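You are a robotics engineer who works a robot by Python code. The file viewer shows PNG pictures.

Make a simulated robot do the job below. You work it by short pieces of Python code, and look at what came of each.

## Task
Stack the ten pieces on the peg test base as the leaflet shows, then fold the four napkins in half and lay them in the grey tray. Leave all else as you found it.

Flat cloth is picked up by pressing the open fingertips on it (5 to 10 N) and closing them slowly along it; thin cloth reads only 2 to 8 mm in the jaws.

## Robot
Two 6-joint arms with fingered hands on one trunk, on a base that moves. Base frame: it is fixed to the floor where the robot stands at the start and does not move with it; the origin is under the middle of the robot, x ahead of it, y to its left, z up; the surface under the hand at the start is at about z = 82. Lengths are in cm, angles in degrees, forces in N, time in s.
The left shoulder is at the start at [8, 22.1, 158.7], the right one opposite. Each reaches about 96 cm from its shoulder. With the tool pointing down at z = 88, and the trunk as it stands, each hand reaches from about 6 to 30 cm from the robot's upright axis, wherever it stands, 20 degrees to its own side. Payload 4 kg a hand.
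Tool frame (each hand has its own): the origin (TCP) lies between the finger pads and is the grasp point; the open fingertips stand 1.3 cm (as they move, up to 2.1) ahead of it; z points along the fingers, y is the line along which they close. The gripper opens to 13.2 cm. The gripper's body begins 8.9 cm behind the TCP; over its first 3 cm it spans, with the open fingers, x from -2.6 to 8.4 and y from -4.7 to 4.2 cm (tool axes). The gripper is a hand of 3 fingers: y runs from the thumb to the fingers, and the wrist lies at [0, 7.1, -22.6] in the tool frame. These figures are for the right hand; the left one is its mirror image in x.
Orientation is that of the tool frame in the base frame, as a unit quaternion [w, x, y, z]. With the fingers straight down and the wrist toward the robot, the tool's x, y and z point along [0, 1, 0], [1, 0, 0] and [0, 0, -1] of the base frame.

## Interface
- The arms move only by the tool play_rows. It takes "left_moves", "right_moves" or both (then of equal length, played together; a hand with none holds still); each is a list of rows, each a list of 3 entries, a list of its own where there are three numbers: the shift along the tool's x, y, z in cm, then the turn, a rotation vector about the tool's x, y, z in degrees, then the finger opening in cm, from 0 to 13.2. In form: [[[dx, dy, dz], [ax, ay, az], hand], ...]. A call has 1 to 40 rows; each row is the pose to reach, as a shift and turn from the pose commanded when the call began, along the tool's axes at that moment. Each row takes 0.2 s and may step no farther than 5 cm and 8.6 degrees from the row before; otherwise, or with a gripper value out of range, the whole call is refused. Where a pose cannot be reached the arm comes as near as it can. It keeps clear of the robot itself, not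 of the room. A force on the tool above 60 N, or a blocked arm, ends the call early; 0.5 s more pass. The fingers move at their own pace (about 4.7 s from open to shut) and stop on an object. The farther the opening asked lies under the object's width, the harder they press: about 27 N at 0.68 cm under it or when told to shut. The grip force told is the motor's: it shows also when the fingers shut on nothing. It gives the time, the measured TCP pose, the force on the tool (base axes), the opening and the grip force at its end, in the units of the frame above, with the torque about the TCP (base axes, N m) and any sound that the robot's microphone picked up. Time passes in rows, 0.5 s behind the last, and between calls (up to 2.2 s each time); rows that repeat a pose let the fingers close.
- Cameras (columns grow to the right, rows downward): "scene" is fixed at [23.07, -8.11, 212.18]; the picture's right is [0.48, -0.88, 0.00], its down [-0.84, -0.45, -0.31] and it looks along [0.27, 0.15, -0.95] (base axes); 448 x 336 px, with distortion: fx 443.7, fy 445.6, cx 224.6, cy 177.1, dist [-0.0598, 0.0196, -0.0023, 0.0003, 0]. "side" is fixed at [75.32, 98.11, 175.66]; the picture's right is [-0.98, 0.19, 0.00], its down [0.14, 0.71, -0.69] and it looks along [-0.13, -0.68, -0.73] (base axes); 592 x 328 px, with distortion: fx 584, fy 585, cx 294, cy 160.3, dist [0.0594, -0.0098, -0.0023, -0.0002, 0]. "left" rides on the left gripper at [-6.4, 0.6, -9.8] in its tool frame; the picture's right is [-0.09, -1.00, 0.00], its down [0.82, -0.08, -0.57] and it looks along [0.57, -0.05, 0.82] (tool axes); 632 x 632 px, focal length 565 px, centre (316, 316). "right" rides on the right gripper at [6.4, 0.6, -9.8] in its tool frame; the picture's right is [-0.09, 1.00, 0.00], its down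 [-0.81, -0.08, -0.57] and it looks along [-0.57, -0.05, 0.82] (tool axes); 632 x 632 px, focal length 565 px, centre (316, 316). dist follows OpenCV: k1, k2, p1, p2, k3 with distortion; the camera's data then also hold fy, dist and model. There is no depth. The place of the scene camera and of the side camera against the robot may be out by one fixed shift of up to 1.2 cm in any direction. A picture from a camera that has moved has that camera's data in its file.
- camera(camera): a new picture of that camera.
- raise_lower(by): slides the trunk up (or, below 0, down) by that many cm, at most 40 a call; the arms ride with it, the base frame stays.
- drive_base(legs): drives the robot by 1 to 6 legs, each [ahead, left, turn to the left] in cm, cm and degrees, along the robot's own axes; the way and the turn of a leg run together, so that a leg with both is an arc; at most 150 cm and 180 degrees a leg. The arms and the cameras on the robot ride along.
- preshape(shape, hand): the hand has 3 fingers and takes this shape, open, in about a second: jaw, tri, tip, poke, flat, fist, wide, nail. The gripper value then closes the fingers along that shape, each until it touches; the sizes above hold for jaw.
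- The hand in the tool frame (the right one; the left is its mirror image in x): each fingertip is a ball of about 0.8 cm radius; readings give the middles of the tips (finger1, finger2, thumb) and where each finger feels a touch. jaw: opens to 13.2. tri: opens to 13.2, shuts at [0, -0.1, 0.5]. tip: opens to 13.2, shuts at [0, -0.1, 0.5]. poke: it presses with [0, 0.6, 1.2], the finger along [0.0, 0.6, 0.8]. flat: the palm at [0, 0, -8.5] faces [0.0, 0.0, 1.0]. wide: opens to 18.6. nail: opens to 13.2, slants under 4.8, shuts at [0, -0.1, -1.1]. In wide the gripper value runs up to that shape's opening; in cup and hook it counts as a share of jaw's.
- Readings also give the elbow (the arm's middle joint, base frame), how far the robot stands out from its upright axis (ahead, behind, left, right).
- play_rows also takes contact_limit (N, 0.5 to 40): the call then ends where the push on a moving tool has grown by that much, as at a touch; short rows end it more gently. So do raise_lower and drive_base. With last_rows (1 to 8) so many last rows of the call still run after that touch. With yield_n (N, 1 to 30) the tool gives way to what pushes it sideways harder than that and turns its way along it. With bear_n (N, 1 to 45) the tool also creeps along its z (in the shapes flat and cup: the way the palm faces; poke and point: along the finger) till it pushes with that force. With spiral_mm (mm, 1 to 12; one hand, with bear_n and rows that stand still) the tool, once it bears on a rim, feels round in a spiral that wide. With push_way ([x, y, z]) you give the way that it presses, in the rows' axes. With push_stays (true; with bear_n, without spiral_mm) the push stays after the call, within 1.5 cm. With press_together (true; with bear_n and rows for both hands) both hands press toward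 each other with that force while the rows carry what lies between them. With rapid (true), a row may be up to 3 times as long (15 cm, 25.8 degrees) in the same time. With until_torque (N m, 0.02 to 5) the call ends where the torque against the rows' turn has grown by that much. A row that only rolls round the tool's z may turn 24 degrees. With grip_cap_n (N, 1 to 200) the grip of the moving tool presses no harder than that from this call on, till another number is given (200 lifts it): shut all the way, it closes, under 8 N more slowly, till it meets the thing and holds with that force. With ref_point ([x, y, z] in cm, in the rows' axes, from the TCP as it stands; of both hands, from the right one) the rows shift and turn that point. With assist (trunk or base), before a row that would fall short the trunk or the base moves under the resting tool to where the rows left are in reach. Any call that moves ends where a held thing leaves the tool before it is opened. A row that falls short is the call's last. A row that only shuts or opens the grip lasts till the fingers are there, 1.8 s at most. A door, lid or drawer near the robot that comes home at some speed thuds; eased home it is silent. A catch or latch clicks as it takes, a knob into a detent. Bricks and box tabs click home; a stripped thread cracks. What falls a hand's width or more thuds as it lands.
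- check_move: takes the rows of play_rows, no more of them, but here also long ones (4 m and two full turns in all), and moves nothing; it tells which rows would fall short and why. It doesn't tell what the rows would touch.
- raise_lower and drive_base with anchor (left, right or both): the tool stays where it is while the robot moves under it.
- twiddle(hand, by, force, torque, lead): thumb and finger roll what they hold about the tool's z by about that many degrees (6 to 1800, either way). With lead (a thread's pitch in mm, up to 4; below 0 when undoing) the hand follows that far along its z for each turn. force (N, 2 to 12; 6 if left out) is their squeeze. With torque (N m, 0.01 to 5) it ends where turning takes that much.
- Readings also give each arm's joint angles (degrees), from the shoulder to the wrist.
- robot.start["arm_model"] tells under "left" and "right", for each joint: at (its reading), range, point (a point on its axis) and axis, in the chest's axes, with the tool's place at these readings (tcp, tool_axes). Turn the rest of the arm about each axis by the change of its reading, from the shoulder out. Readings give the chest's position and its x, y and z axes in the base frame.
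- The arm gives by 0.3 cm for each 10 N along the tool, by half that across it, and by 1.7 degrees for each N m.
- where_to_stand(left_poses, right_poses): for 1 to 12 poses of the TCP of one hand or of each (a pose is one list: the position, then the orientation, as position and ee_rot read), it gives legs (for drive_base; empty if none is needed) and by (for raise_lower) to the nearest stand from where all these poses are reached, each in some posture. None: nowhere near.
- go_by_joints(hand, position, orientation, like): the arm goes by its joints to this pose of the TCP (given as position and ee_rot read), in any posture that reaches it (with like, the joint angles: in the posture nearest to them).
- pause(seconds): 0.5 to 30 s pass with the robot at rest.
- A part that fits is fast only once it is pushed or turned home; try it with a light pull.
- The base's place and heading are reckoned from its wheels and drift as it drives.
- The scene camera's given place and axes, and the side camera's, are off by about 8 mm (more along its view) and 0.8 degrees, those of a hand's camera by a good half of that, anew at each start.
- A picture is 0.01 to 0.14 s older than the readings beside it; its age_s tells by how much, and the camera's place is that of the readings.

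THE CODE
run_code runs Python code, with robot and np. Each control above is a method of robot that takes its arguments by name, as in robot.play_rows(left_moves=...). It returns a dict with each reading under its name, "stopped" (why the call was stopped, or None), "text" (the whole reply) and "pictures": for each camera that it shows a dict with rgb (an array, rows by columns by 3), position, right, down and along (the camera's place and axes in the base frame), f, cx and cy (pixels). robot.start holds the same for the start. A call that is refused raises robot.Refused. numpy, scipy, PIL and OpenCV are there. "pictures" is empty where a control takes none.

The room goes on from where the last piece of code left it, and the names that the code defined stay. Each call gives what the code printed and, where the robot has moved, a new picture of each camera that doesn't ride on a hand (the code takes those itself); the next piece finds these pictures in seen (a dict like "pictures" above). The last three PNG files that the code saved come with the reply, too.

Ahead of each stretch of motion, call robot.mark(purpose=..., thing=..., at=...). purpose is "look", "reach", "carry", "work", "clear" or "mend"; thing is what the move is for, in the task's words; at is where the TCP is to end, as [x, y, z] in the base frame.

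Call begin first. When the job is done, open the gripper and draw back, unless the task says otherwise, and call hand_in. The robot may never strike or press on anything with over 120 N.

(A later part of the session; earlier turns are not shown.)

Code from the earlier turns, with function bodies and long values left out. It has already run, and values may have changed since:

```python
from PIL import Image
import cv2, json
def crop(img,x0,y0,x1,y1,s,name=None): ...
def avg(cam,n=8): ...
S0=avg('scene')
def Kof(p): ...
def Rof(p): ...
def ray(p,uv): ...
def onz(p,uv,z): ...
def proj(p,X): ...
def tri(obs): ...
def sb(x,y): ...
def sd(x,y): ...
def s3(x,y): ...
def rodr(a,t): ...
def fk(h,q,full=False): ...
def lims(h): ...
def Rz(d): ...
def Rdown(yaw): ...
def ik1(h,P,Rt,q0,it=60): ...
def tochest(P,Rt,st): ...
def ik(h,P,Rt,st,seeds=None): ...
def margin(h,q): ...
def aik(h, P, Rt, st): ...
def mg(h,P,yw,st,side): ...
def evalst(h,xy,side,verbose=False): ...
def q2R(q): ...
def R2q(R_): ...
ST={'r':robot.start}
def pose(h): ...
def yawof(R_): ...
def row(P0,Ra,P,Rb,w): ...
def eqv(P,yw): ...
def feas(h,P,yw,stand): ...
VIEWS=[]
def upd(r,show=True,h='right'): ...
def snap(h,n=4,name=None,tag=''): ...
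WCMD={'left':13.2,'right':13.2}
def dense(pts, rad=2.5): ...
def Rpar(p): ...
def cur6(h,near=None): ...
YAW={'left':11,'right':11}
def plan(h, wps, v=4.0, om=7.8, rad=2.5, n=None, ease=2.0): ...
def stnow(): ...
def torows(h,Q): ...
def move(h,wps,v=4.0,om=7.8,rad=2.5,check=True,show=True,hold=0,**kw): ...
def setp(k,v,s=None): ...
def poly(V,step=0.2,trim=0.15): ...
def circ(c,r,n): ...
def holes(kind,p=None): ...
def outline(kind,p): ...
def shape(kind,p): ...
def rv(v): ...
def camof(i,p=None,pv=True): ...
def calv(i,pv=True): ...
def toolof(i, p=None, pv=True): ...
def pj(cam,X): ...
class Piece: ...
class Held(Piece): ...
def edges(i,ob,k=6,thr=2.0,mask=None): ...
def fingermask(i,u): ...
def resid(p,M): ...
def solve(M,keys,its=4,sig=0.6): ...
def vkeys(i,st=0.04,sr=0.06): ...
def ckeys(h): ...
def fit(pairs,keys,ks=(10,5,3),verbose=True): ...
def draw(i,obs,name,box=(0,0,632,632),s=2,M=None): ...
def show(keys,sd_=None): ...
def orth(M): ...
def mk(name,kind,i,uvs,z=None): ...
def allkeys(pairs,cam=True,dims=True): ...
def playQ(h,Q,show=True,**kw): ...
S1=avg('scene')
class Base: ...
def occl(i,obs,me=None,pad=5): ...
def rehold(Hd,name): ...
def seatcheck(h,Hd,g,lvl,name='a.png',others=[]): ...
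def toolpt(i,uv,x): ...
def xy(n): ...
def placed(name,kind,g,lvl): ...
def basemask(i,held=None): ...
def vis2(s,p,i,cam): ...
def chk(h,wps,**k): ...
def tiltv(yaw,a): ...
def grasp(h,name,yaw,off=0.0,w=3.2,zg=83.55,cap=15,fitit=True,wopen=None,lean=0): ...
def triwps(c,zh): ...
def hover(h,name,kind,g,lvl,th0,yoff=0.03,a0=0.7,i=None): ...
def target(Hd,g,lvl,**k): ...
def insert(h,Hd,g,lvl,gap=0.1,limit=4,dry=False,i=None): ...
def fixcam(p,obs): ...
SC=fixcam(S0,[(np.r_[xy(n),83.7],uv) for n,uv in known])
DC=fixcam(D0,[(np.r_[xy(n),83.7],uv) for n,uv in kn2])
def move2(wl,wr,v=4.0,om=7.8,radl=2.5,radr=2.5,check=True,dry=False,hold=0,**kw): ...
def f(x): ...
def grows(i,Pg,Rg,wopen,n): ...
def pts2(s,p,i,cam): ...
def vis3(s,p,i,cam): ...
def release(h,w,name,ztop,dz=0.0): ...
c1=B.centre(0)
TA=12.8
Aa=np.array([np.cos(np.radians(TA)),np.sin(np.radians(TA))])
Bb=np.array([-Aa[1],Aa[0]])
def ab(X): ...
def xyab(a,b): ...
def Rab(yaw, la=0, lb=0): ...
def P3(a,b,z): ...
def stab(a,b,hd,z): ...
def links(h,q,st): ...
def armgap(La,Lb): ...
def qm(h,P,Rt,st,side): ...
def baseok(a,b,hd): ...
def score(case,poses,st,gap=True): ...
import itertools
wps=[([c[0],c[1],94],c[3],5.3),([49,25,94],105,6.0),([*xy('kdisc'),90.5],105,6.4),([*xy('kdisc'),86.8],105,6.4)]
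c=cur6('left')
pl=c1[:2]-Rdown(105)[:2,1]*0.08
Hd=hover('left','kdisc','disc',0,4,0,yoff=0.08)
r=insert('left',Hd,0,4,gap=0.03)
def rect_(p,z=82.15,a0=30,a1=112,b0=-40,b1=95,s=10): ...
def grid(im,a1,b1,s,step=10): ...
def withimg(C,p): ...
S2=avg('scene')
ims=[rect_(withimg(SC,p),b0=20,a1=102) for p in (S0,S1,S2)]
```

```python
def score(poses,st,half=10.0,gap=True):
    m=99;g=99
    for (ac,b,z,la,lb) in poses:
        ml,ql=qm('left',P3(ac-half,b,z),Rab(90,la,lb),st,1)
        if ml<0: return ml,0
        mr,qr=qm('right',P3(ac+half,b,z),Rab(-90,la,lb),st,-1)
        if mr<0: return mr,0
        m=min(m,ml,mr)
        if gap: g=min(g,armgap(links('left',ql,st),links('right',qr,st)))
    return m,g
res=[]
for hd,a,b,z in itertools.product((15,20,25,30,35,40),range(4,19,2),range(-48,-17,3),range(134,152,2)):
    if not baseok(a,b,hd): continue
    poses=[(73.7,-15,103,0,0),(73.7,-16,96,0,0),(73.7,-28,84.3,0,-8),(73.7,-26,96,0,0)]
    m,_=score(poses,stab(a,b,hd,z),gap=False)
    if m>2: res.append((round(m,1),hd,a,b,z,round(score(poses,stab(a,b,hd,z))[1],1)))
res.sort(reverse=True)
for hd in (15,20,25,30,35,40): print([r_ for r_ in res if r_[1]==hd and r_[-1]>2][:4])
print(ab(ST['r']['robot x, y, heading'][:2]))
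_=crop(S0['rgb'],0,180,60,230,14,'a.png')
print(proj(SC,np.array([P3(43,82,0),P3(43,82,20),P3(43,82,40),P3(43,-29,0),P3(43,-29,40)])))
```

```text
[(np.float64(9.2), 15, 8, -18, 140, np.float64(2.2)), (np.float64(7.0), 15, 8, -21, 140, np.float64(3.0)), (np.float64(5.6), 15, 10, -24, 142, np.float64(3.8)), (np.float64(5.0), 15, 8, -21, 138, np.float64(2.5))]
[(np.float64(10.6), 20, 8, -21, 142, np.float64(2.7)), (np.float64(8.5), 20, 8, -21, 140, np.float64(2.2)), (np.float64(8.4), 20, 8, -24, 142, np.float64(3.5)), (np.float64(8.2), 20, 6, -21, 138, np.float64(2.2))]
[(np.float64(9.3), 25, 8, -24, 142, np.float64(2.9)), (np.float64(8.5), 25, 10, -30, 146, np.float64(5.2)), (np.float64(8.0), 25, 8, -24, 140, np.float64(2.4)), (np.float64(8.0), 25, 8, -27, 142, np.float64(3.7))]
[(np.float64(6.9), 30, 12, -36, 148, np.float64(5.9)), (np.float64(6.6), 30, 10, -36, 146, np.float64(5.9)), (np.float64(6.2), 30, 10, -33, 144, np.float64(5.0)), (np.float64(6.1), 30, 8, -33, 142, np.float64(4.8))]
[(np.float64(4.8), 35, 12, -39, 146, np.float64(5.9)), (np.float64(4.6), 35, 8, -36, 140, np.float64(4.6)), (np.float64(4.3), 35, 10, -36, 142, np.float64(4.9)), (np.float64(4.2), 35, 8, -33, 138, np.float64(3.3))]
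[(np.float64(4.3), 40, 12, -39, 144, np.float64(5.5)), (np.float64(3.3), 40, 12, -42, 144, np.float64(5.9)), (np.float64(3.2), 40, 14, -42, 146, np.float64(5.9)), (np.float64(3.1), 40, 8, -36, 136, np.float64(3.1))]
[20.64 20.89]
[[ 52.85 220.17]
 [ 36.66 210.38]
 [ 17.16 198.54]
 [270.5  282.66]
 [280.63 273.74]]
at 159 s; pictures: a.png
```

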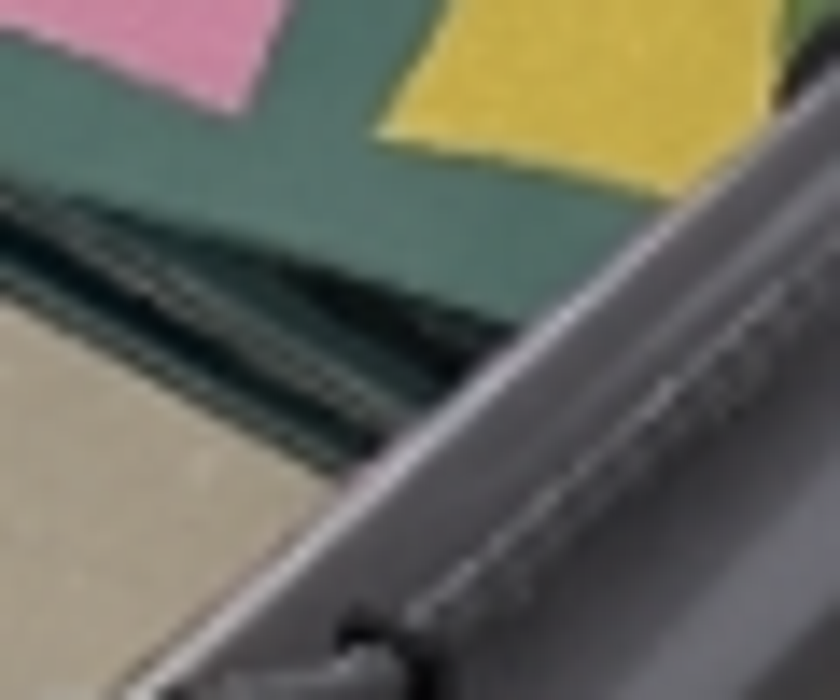

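```python
def legto(x,y,hd,frm=None,k=1.0):
    x0,y0,h0=frm or ST['r']['robot x, y, heading'];th=hd-h0;d=Rz(-h0-th/2)[:2,:2]@np.array([x-x0,y-y0])/np.sinc(th/360)*k
    return [float(round(d[0],2)),float(round(d[1],2)),float(round(th,2))]
def drive(legs,**kw):
    h0=ST['r']['robot x, y, heading'][2];r=robot.drive_base(legs=legs,**kw)
    for h in('left','right'): YAW[h]+=r['robot x, y, heading'][2]-h0;upd(r,True,h);YAW[h]=cur6(h)[3]
    print('stand ab',ab(r['robot x, y, heading'][:2]),r['robot x, y, heading'][2]-TA);return r
placed('kdisc','disc',0,4)
c=release('left',5.4,'black disc',94.5)
HD=25.0;bx,by,bh=ST['r']['robot x, y, heading']
def rel(da,db,z): return np.r_[np.array([bx,by])+Rz(bh-HD)[:2,:2]@[da,db],z]
yc=np.array([53.5,43.9]);sta=yc-[62,8]
robot.mark(purpose='reach',thing='yellow napkin',at=P3(63.5,43.3,83.4).tolist())
wl=[([c[0],c[1],95],c[3],5.4),(rel(52,8,104),bh-HD+90-3,4.2)];wr=[(rel(72,8,104),bh-HD-90-3,4.2)]
print(move2(wl,wr,radl=2,dry=True)[1].split('\n')[0])
r=move2(wl,wr,radl=2)
lg=legto(*xyab(*sta),HD+TA);print(lg)
r=drive([lg])
vl=snap('left',name='l1.png');vr=snap('right',name='r1.png');print(len(VIEWS)-1)
```

```text
t 160.8 left [45.96 14.3  90.48] yaw 104.59 tilt [0.27 0.61] F [0.4, 0.3, -0.2] w 5.36 g 0.2 stop None base [15.5, 24.94, 10.8] chest 158.65
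    ['left_mean force: [0.36, 0.2, -0.31]', 'right_mean force: [-0.01, 0.09, 1.02]', "left joints allow a turn about the tool's z of: [160.0, -10.0]"]
every row is in reach
t 164.1 left [ 67.8  20.1 104. ] yaw 72.86 tilt [-0.13 -0.1 ] F [1.0, -0.6, -0.1] w 4.28 g 0.1 stop None base [15.5, 24.94, 10.8] chest 158.65
    ["left joints allow a turn about the tool's z of: [50.0, -70.0]", "right joints allow a turn about the tool's z of: [50.0, -60.0]"]
t 164.1 right [ 87.24  15.04 104.13] yaw -107.14 tilt [ 0.21 -0.15] F [0.5, -1.0, 0.0] w 4.28 g 0.1 stop None base [15.5, 24.94, 10.8] chest 158.65
    ["left joints allow a turn about the tool's z of: [50.0, -70.0]", "right joints allow a turn about the tool's z of: [50.0, -60.0]"]
[-25.8, 20.71, 27.0]
t 167.2 left [ 33.23  52.61 103.94] yaw 100.33 tilt [-0.22 -0.13] F [0.6, 0.5, 0.8] w 4.28 g 0.0 stop None base [-15.25, 33.56, 38.2] chest 158.65
t 167.2 right [ 52.81  57.23 104.05] yaw -79.67 tilt [0.11 0.01] F [0.7, 0.0, 0.4] w 4.28 g 0.0 stop None base [-15.25, 33.56, 38.2] chest 158.65
stand ab [-7.44 36.1 ] 25.400000000000002
45
at 167 s; pictures: scene, side, l1.png, r1.png
```

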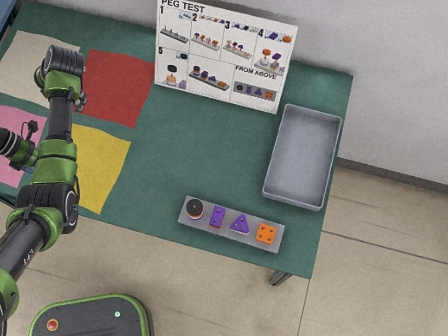

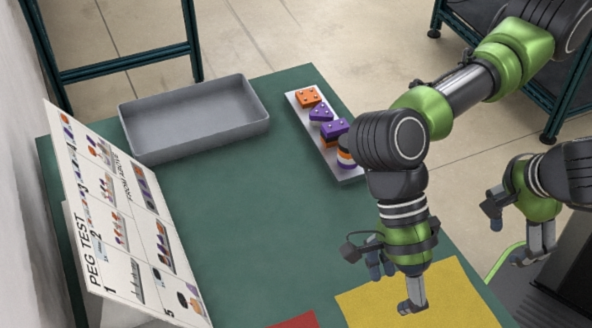

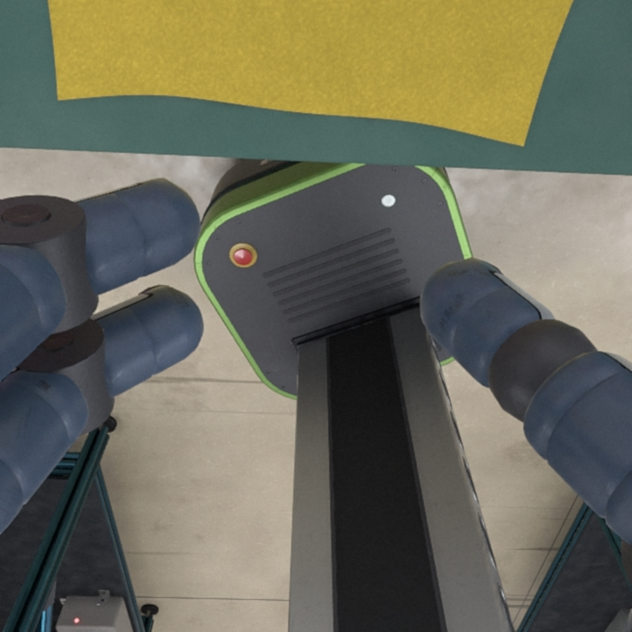

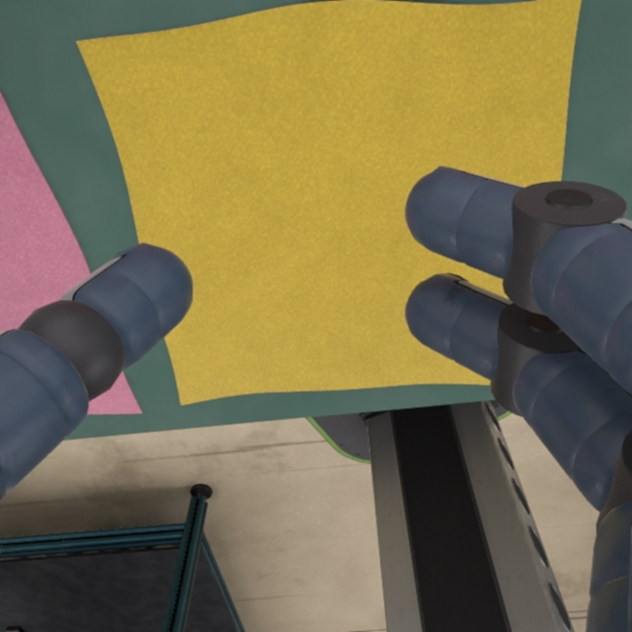

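```python
S3=avg('scene');D3=avg('side')
cl,cr=calv(44),calv(45)
ZC=82.2
print('L near-left, near-right',ab(onz(cl,[[58,100],[524,146]],ZC)))
print('R far-left, far-right~, near-left',ab(onz(cr,[[77,41],[581,-4],[181,405]],ZC)))
print('edge',ab(onz(cl,[[0,147],[631,176]],82.1)))
print('racks behind',ab(onz(cl,[[108,424],[150,610]],0)),ab(onz(cr,[[201,491]],0)))
def rect2(p,**k): return grid(rect_(p,a0=34,a1=72,b0=24,b1=64,s=18,**k),72,64,18)
Image.fromarray(np.hstack([rect2(cl),rect2(cr)])).save('a.png')
_=crop(D3['rgb'],270,70,390,200,7,'b.png')
```

```text
L near-left, near-right [[41.31 57.16]
 [40.03 32.25]]
R far-left, far-right~, near-left [[66.53 55.58]
 [65.22 30.82]
 [41.45 57.14]]
edge [[38.61 60.93]
 [38.57 25.72]]
racks behind [[ -71.41   97.81]
 [-175.6    98.89]] [[-70.58  98.25]]
at 167 s; pictures: a.png, b.png
```

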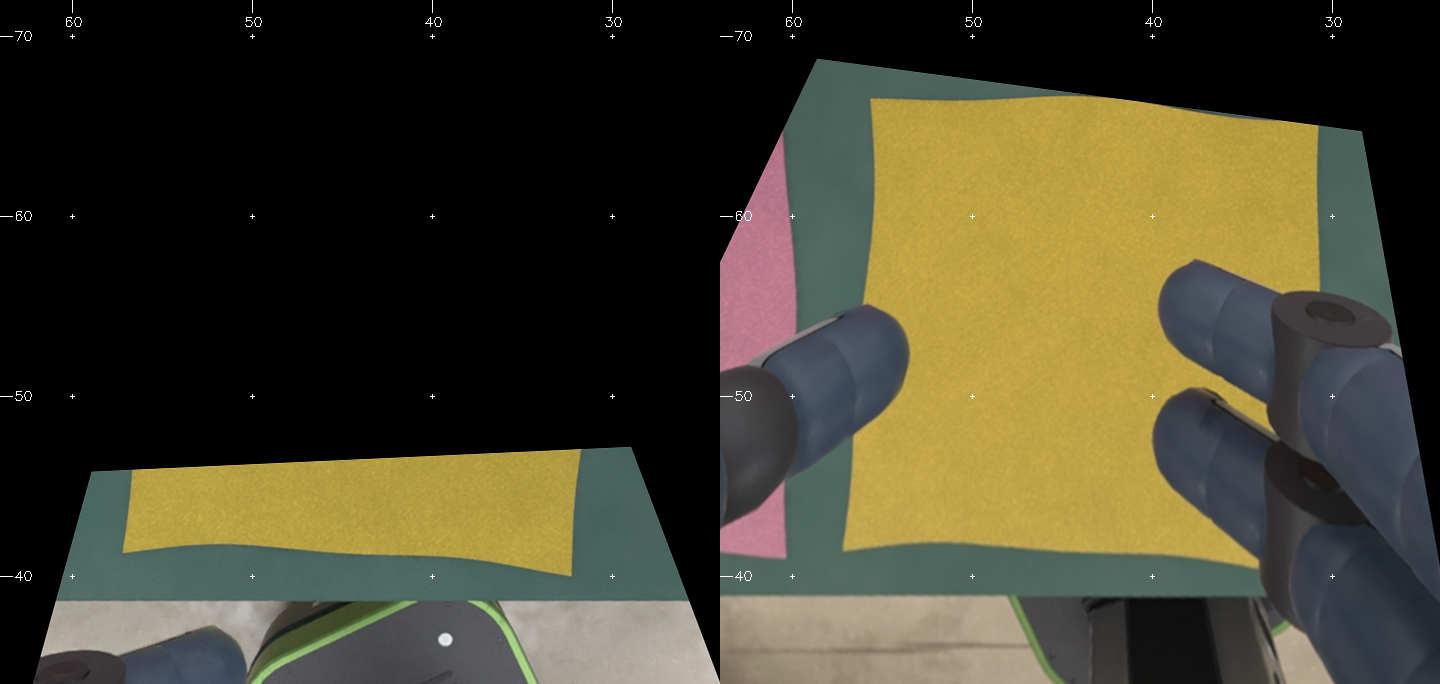

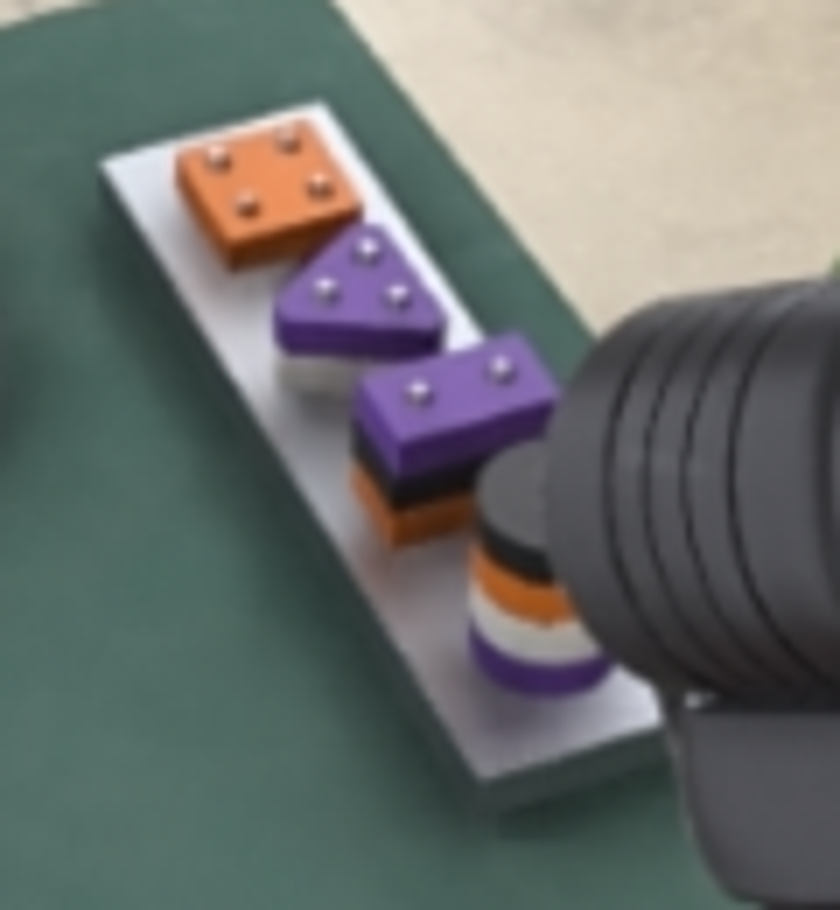

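```python
r=robot.raise_lower(by=-14.5);upd(r,True,'left');upd(r,True,'right')
def pinchpose(pl,pr):
    d=np.array(pr)-pl;an=np.degrees(np.arctan2(d[1],d[0]));return TA+an+90,TA+an-90
pl,pr=[44.0,44.5],[63.9,43.25];yl,yr=pinchpose(pl,pr)
r=move2([(P3(*pl,86),yl,4.2),(P3(*pl,83.85),yl,4.2)],[(P3(*pr,86),yr,4.2),(P3(*pr,83.85),yr,4.2)],v=1.2,radl=1,radr=1)
robot.mark(purpose='work',thing='yellow napkin: pinch on the fold line',at=P3(*pr,83.4).tolist())
rows=[[[0,0,0],[0,0,0],4.2]]*5
r=robot.play_rows(left_moves=rows,right_moves=rows,bear_n=7,grip_cap_n=25);upd(r,True,'left');upd(r,True,'right')
print(r['left_fingertips'],r['right_fingertips'])
vl=snap('left',name='l1.png');vr=snap('right',name='r1.png');print(len(VIEWS)-1)
```

```text
t 169.4 left [33.19 52.67 89.61] yaw 100.33 tilt [-0.1  -0.12] F [-0.1, -0.5, -0.2] w 4.28 g 0.1 stop None base [-15.25, 33.56, 38.2] chest 144.13
t 169.4 right [52.7  57.25 89.66] yaw -79.67 tilt [0.11 0.01] F [0.7, 0.0, 0.9] w 4.28 g 0.0 stop None base [-15.25, 33.56, 38.2] chest 144.13
t 171.3 left [33.   53.06 83.74] yaw 99.40 tilt [0.1  0.12] F [1.2, 0.2, -0.2] w 4.28 g 0.2 stop None base [-15.25, 33.56, 38.2] chest 144.16
    ["left joints allow a turn about the tool's z of: [60.0, -70.0]", "right joints allow a turn about the tool's z of: [50.0, -30.0]"]
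t 171.3 right [52.75 56.32 83.8 ] yaw -80.48 tilt [0. 0.] F [0.9, -0.2, 0.8] w 4.28 g 0.1 stop None base [-15.25, 33.56, 38.2] chest 144.16
    ["left joints allow a turn about the tool's z of: [60.0, -70.0]", "right joints allow a turn about the tool's z of: [50.0, -30.0]"]
t 172.4 left [32.98 53.11 83.45] yaw 99.52 tilt [0.08 0.47] F [-1.0, 1.4, 6.9] w 4.36 g 0.1 stop None base [-15.25, 33.56, 38.2] chest 144.18
    ['left_mean force: [-0.2, 0.31, 4.79]', 'left_touch: [-, -, [0.29, -3.33, 1.34]]', 'right_mean force: [0.91, -0.05, 2.7]', "left joints allow a turn about the tool's z of: [60.0, -70.0]", "right joints allow a turn about the tool's z of: [50.0, -30.0]"]
t 172.4 right [52.67 56.3  83.43] yaw -80.48 tilt [ 0.13 -0.22] F [0.7, -0.6, 7.3] w 4.28 g 0.0 stop None base [-15.25, 33.56, 38.2] chest 144.18
    ['left_mean force: [-0.2, 0.31, 4.79]', 'left_touch: [-, -, [0.29, -3.33, 1.34]]', 'right_mean force: [0.91, -0.05, 2.7]', "left joints allow a turn about the tool's z of: [60.0, -70.0]", "right joints allow a turn about the tool's z of: [50.0, -30.0]"]
[[-1.2, 2.88, 0.48], [1.23, 2.91, 0.46], [0.03, -3.0, 0.43]] [[1.28, 2.96, 0.51], [-1.21, 2.9, 0.45], [0.01, -3.16, 0.4]]
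47
at 172 s; pictures: scene, side, l1.png, r1.png
```

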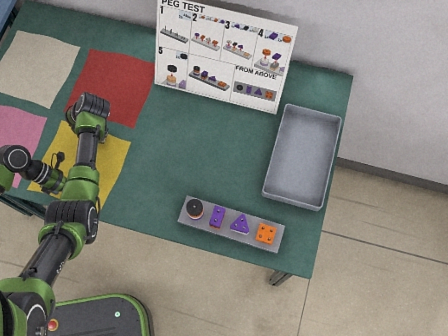

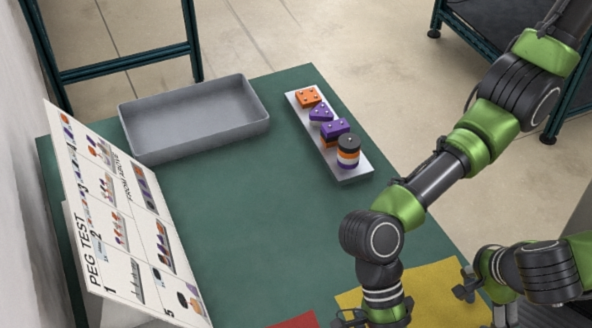

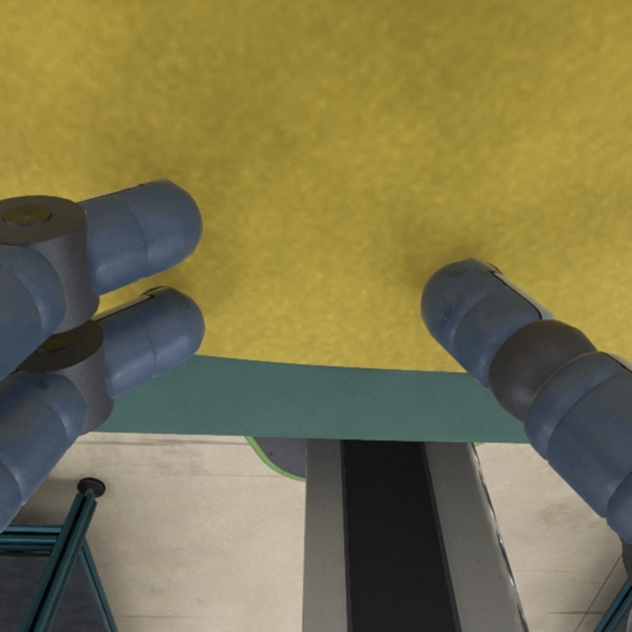

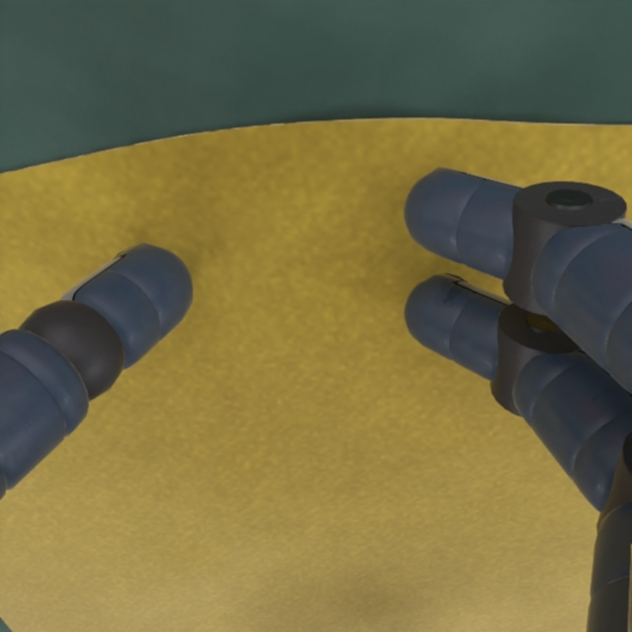

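```python
ws=[4.2,3.85,3.5,3.15,2.8,2.45,2.1,1.75,1.4,1.0,0.5,0,0,0]
rows=[[[0,0,0],[0,0,0],w] for w in ws]
r=robot.play_rows(left_moves=rows,right_moves=rows,bear_n=7,grip_cap_n=25);upd(r,True,'left');upd(r,True,'right');WCMD.update(left=0,right=0)
print(r['left_fingertips'],r['right_fingertips'])
vl=snap('left',name='l1.png');vr=snap('right',name='r1.png');print(len(VIEWS)-1)
```

```text
t 173.9 left [33.01 52.96 83.47] yaw 99.40 tilt [0.22 0.13] F [0.1, -1.9, 5.5] w 3.28 g 0.2 stop stopped in row 3 (left hand): the held thing left the tool; the commanded pose is now the measured one base [-15.24, 33.55, 38.2] chest 144.18
    ['left_mean force: [-0.56, 1.64, 5.21]', 'left_touch: [-, -, [0.19, -2.79, 1.52]]', 'right_mean force: [0.75, -1.06, 5.13]', 'right_touch: [-, -, [-0.05, -2.92, 1.43]]', "left joints allow a turn about the tool's z of: [60.0, -70.0]", "right joints allow a turn about the tool's z of: [50.0, -30.0]", 'stopped in row 3 (left hand): the held thing left the tool; the commanded pose is now the measured one']
t 173.9 right [52.72 56.36 83.41] yaw -80.48 tilt [0.1  0.12] F [0.1, 2.1, 6.5] w 3.46 g 0.0 stop stopped in row 3 (left hand): the held thing left the tool; the commanded pose is now the measured one base [-15.24, 33.55, 38.2] chest 144.18
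    ['left_mean force: [-0.56, 1.64, 5.21]', 'left_touch: [-, -, [0.19, -2.79, 1.52]]', 'right_mean force: [0.75, -1.06, 5.13]', 'right_touch: [-, -, [-0.05, -2.92, 1.43]]', "left joints allow a turn about the tool's z of: [60.0, -70.0]", "right joints allow a turn about the tool's z of: [50.0, -30.0]", 'stopped in row 3 (left hand): the held thing left the tool; the commanded pose is now the measured one']
[[-1.3, 2.41, 0.45], [1.21, 2.47, 0.5], [-0.08, -2.63, 0.38]] [[1.29, 2.34, 0.49], [-1.22, 2.39, 0.5], [-0.02, -2.63, 0.37]]
49
at 174 s; pictures: scene, side, l1.png, r1.png
```

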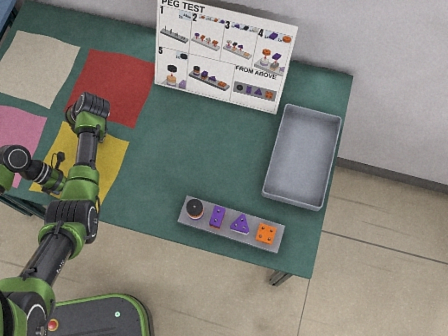

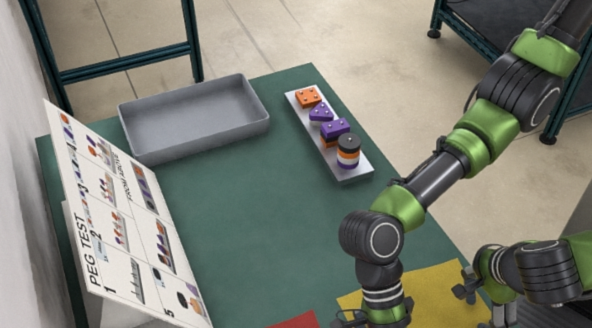

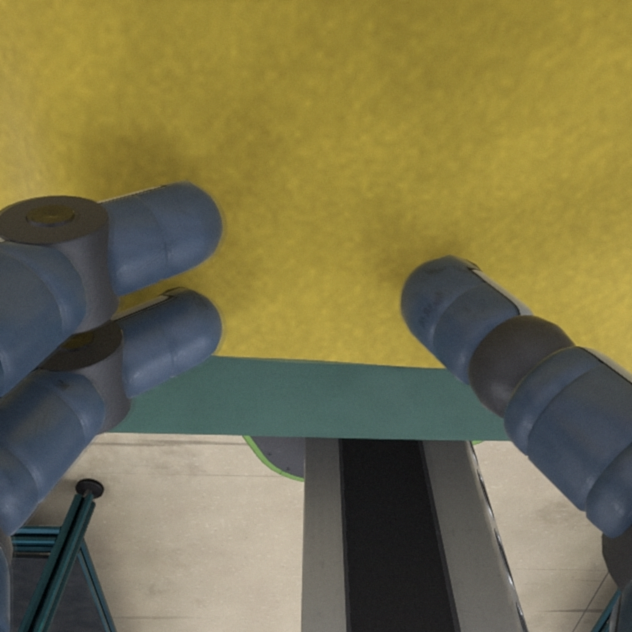

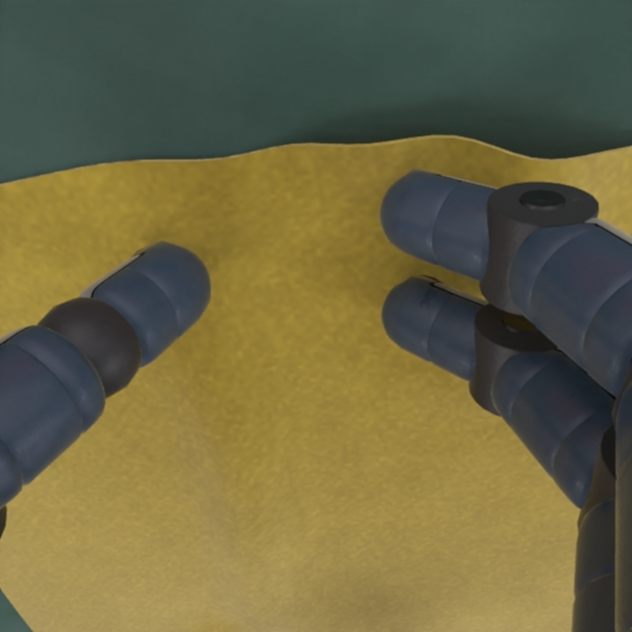

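```python
print(r['text'])
for h in('left','right'):
    P,Rt=pose(h);print(h,'F tool',Rt.T@r[h+'_contact_force'],'M tool',Rt.T@r[h+'_moment'])
S4=avg('scene')
Image.fromarray(np.hstack([rect2(withimg(SC,S3)),rect2(withimg(SC,S4))])).save('a.png')
def rect3(i,a1,b1): return grid(rect_(calv(i),a0=a1-12,a1=a1,b0=b1-16,b1=b1,s=45,z=82.2),a1,b1,45,2)
Image.fromarray(np.vstack([np.hstack([rect3(46,50,52),rect3(48,50,52)]),np.hstack([rect3(47,70,51),rect3(49,70,51)])])).save('b.png')
```

```text
t: 173.9
left_position: [33.01, 52.96, 83.47]
left_ee_rot: [0.002, -0.082, 0.997, 0.001]
left_contact_force: [0.1, -1.9, 5.5]
left_mean force: [-0.56, 1.64, 5.21]
left_moment: [-0.04, 0.07, -0.02]
left_width: 3.28
left_grasp_force: 0.2
left_shape: jaw
left_fingertips: [[-1.3, 2.41, 0.45], [1.21, 2.47, 0.5], [-0.08, -2.63, 0.38]]
left_touch: [-, -, [0.19, -2.79, 1.52]]
left_joint angles: [-33.6, 27.8, 0.0, 57.4, 40.0, -83.0, 90.4]
left_elbow: [-2.1, 57.2, 112.8]
right_position: [52.72, 56.36, 83.41]
right_ee_rot: [-0.001, 0.997, 0.083, 0.001]
right_contact_force: [0.1, 2.1, 6.5]
right_mean force: [0.75, -1.06, 5.13]
right_moment: [-0.07, 0.16, 0.02]
right_width: 3.46
right_grasp_force: 0.0
right_shape: jaw
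right_fingertips: [[1.29, 2.34, 0.49], [-1.22, 2.39, 0.5], [-0.02, -2.63, 0.37]]
right_touch: [-, -, [-0.05, -2.92, 1.43]]
right_joint angles: [8.1, 32.9, 0.0, 48.8, 39.8, -70.3, 100.4]
right_elbow: [24.8, 32.6, 114.8]
left joints allow a turn about the tool's z of: [60.0, -70.0]
right joints allow a turn about the tool's z of: [50.0, -30.0]
trunk travel left (down, up): [-69.4, 14.6]
robot x, y, heading: [-15.24, 33.55, 38.2]
stands out: [76.0, 29.0, 32.0, 37.0]
chest position: [-15.24, 33.27, 144.18]
chest axes: [[0.7862, 0.618, -0.0018], [-0.618, 0.7862, 0.0009], [0.002, 0.0004, 1.0]]
stopped in row 3 (left hand): the held thing left the tool; the commanded pose is now the measured one
left F tool [ 0.19 -1.88 -5.5 ] M tool [0.03 0.08 0.02]
right F tool [ 0.46 -2.07 -6.5 ] M tool [-0.04 -0.17 -0.02]
at 174 s; pictures: a.png, b.png
```

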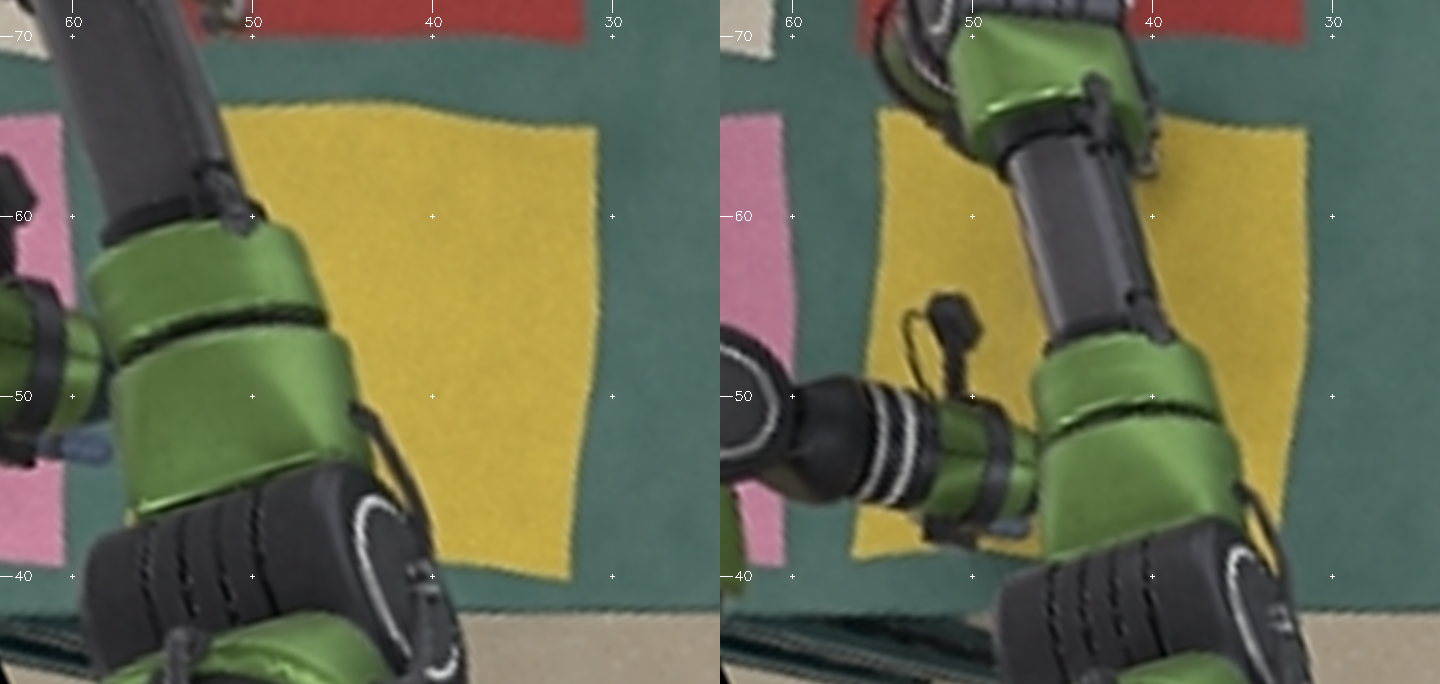

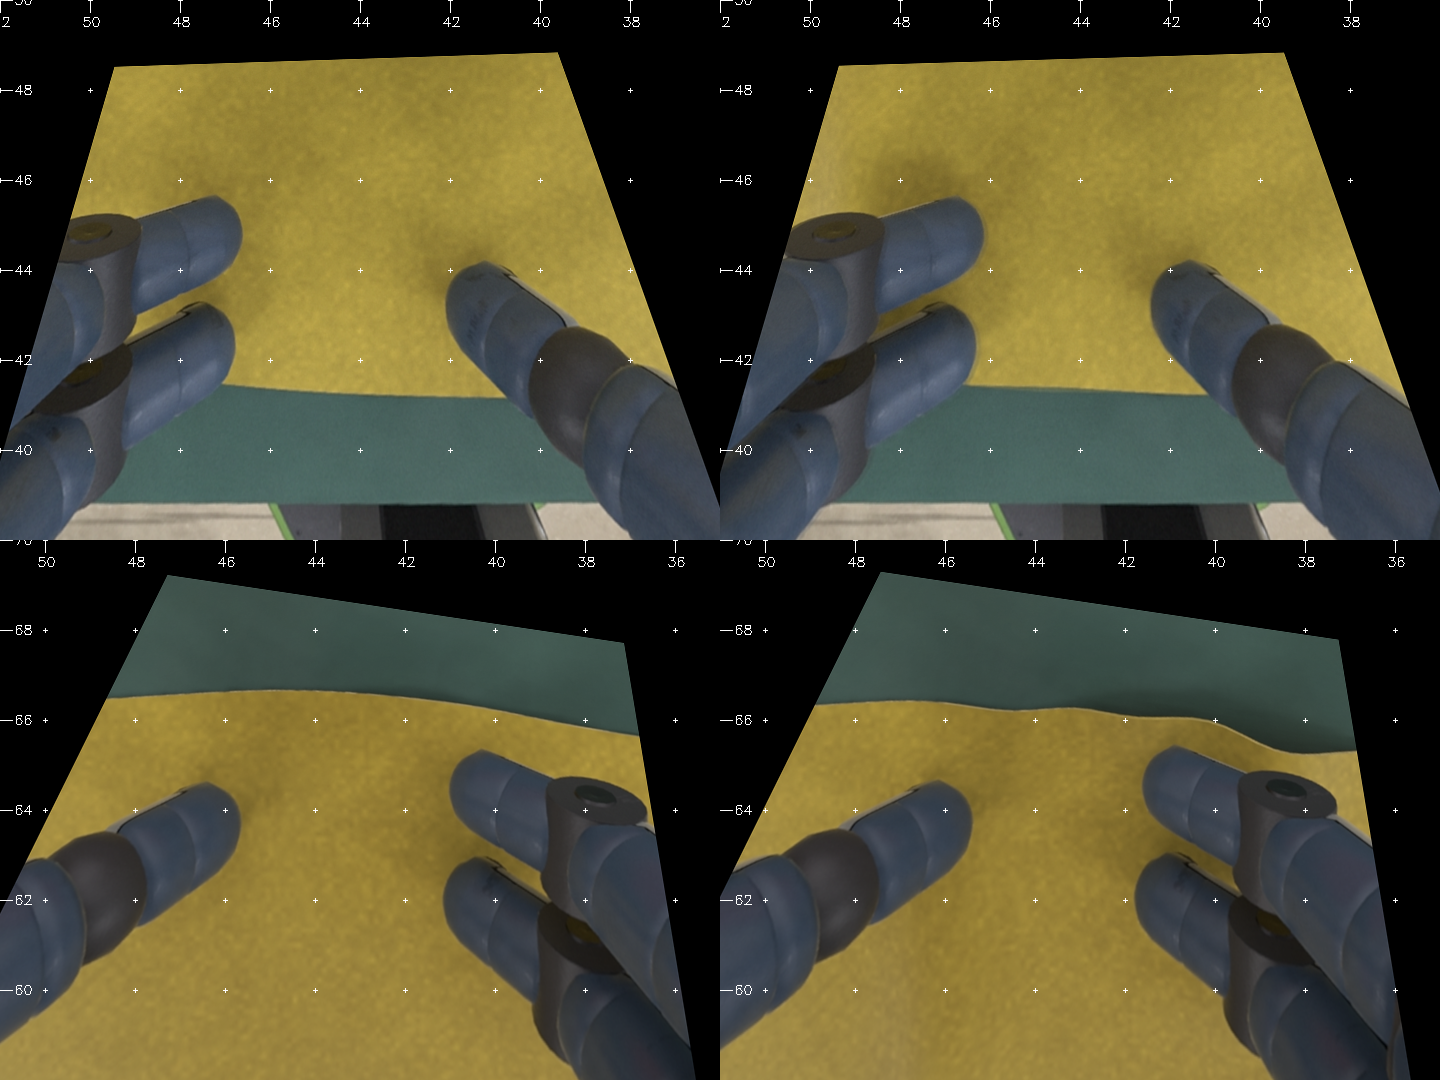

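```python
ws=[3.0,2.65,2.3,1.95,1.6,1.25,0.8,0.4,0,0,0]
rows=[[[0,0,0],[0,0,0],w] for w in ws]
r=robot.play_rows(left_moves=rows,right_moves=rows,bear_n=7,grip_cap_n=25);upd(r,True,'left');upd(r,True,'right')
print(r['left_fingertips'],r['right_fingertips'])
vl=snap('left',name='l1.png');vr=snap('right',name='r1.png');print(len(VIEWS)-1)
```

```text
t 178.2 left [33.06 53.13 83.21] yaw 99.40 tilt [0.21 0.25] F [-0.3, 1.1, 6.2] w 0.9 g 25.4 stop None base [-15.25, 33.56, 38.2] chest 144.17
    ['left_mean force: [-0.11, 0.92, 6.33]', 'right_mean force: [0.46, -2.02, 6.61]', "left joints allow a turn about the tool's z of: [50.0, -70.0]", "right joints allow a turn about the tool's z of: [50.0, -30.0]"]
t 178.2 right [52.69 56.25 83.24] yaw -80.60 tilt [ 0.12 -0.1 ] F [-0.2, -2.5, 7.4] w 1.04 g 24.7 stop None base [-15.25, 33.56, 38.2] chest 144.17
    ['left_mean force: [-0.11, 0.92, 6.33]', 'right_mean force: [0.46, -2.02, 6.61]', "left joints allow a turn about the tool's z of: [50.0, -70.0]", "right joints allow a turn about the tool's z of: [50.0, -30.0]"]
[[-1.17, 0.71, 0.23], [1.28, 0.7, 0.33], [-0.02, -0.7, 0.11]] [[1.18, 1.16, 0.33], [-1.18, 1.01, 0.25], [-0.03, -0.6, 0.05]]
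51
at 178 s; pictures: scene, side, l1.png, r1.png
```

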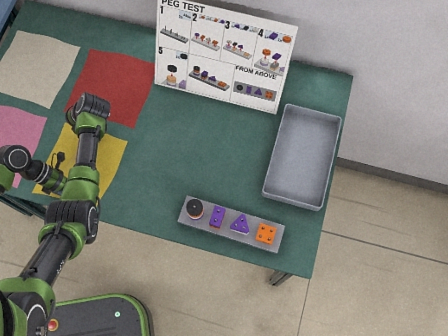

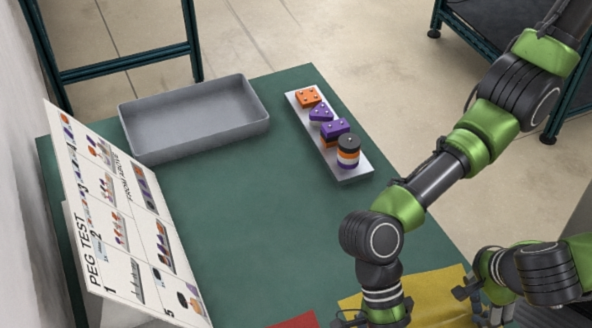

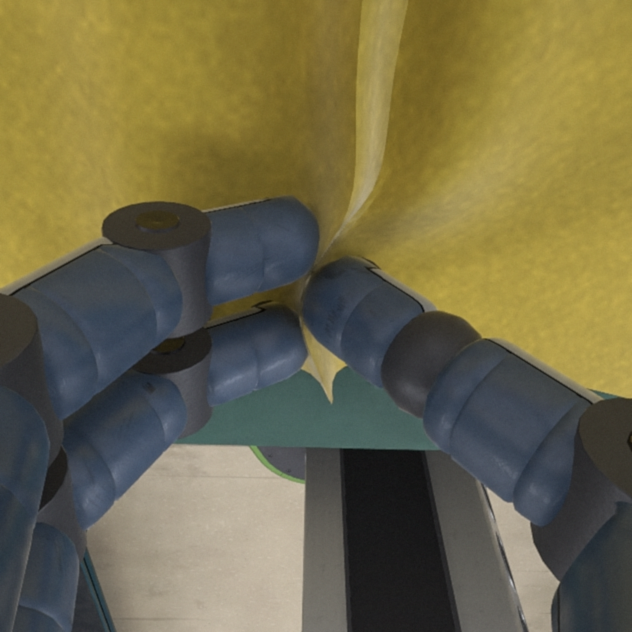

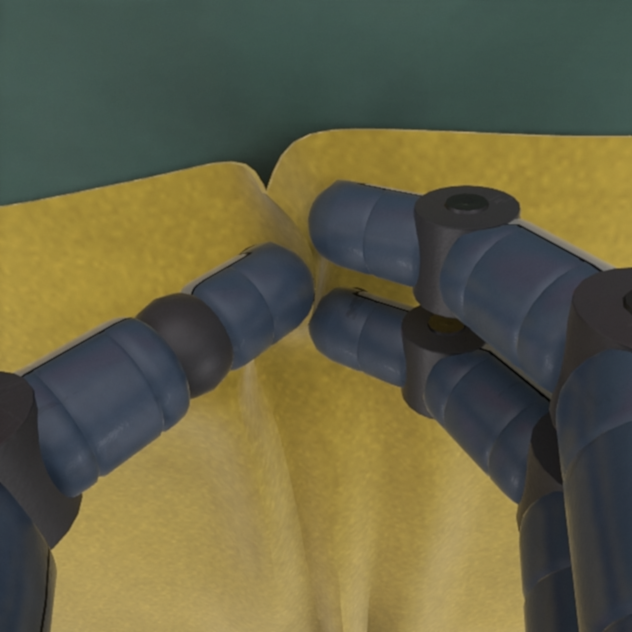

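```python
cl_,cr_=cur6('left'),cur6('right')
robot.mark(purpose='work',thing='yellow napkin: fold by lifting its middle line',at=[float(cr_[0]),float(cr_[1]),102.0])
r=move2([([cl_[0],cl_[1],102],cl_[3],0)],[([cr_[0],cr_[1],102],cr_[3],0)],v=1.3)
print(r['left_fingertips'],r['right_fingertips'])
vl=snap('left',name='l1.png');vr=snap('right',name='r1.png');print(len(VIEWS)-1)
S5=avg('scene');D5=avg('side')
a=np.array(crop(S5['rgb'],0,80,150,230,5));b=np.array(crop(D5['rgb'],330,178,592,328,5));Image.fromarray(np.hstack([a,b])).save('a.png')
```

```text
t 182.1 left [ 33.11  53.13 101.67] yaw 99.52 tilt [0.1  0.12] F [0.7, 0.5, -0.2] w 0.83 g 24.6 stop None base [-15.25, 33.56, 38.2] chest 144.16
    ["left joints allow a turn about the tool's z of: [10.0, -70.0]", "right joints allow a turn about the tool's z of: [50.0, -40.0]"]
t 182.1 right [ 52.75  56.27 101.74] yaw -80.60 tilt [0. 0.] F [-0.1, -0.2, 0.2] w 1.01 g 24.8 stop None base [-15.25, 33.56, 38.2] chest 144.16
    ["left joints allow a turn about the tool's z of: [10.0, -70.0]", "right joints allow a turn about the tool's z of: [50.0, -40.0]"]
[[-1.17, 0.71, 0.23], [1.28, 0.7, 0.33], [-0.02, -0.7, 0.11]] [[1.18, 0.89, 0.31], [-1.19, 0.77, 0.32], [-0.01, -0.44, 0.06]]
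53
at 182 s; pictures: scene, side, l1.png, r1.png
```

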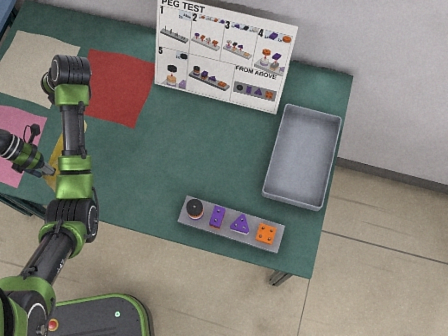

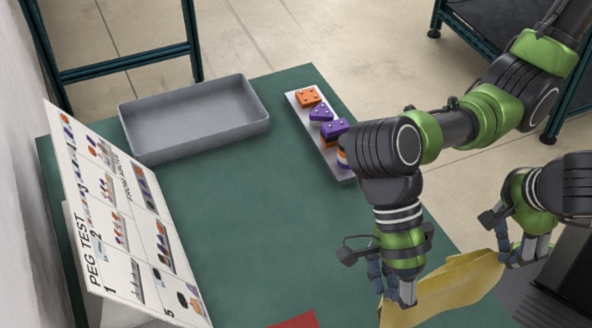

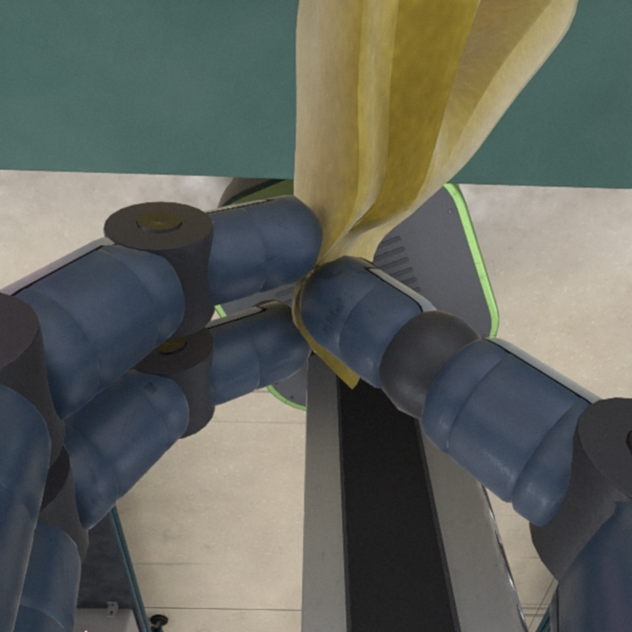

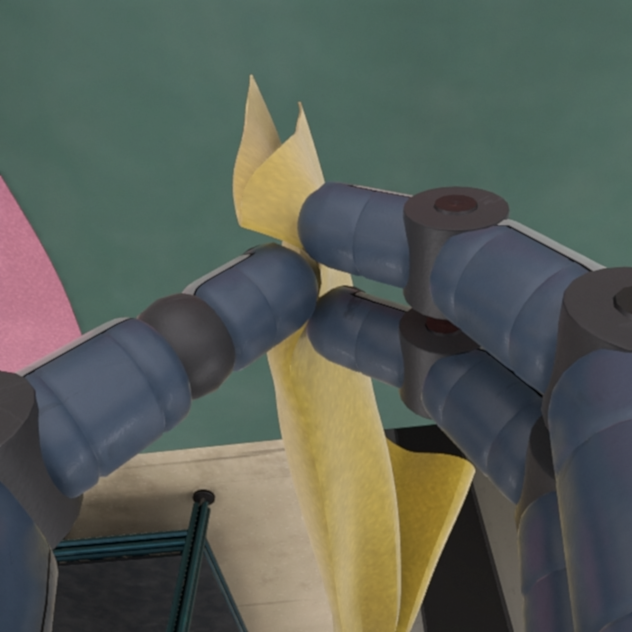

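```python
import os;print(os.getcwd(),os.listdir('.'))
crop(S5['rgb'],0,80,150,230,6,'s5.png');crop(D5['rgb'],330,178,592,328,5,'d5.png')
cl,cr=calv(52),calv(53)
X,e=tri([(cr,[474,463]),(cl,[577,0])]);print(ab(X),X[2],e)
for z in (88,90,92): print(z,ab(onz(cr,[[252,74],[300,102],[474,463]],z)).tolist())
```

```text
/workdir/runs/start0 ['l1.png', 'now.json', '.link', 'r1.png', 'r.png', 'leaf.png', '.new', 'a.png', 'base.png', '.mark', 'sc.png', '.shown', 'l0.png', 'l.png', 'printed.txt', 'pics', 'r0.png', 'side.png', 'b.png']
[48.32 37.78] 93.69456044551465 [np.float64(0.0814829801309863), np.float64(0.0814829801309848)]
88 [[65.15970279204933, 45.15768890373796], [63.870341329382356, 43.51204583623801], [41.369107231704646, 36.50726294466343]]
90 [[65.54867844831676, 44.87997882587834], [64.37154364683586, 43.3775733471516], [43.82882812479883, 36.98249023257258]]
92 [[65.9376541045842, 44.602268748018716], [64.87274596428936, 43.24310085806518], [46.288549017893025, 37.45771752048172]]
at 182 s; pictures: s5.png, d5.png
```

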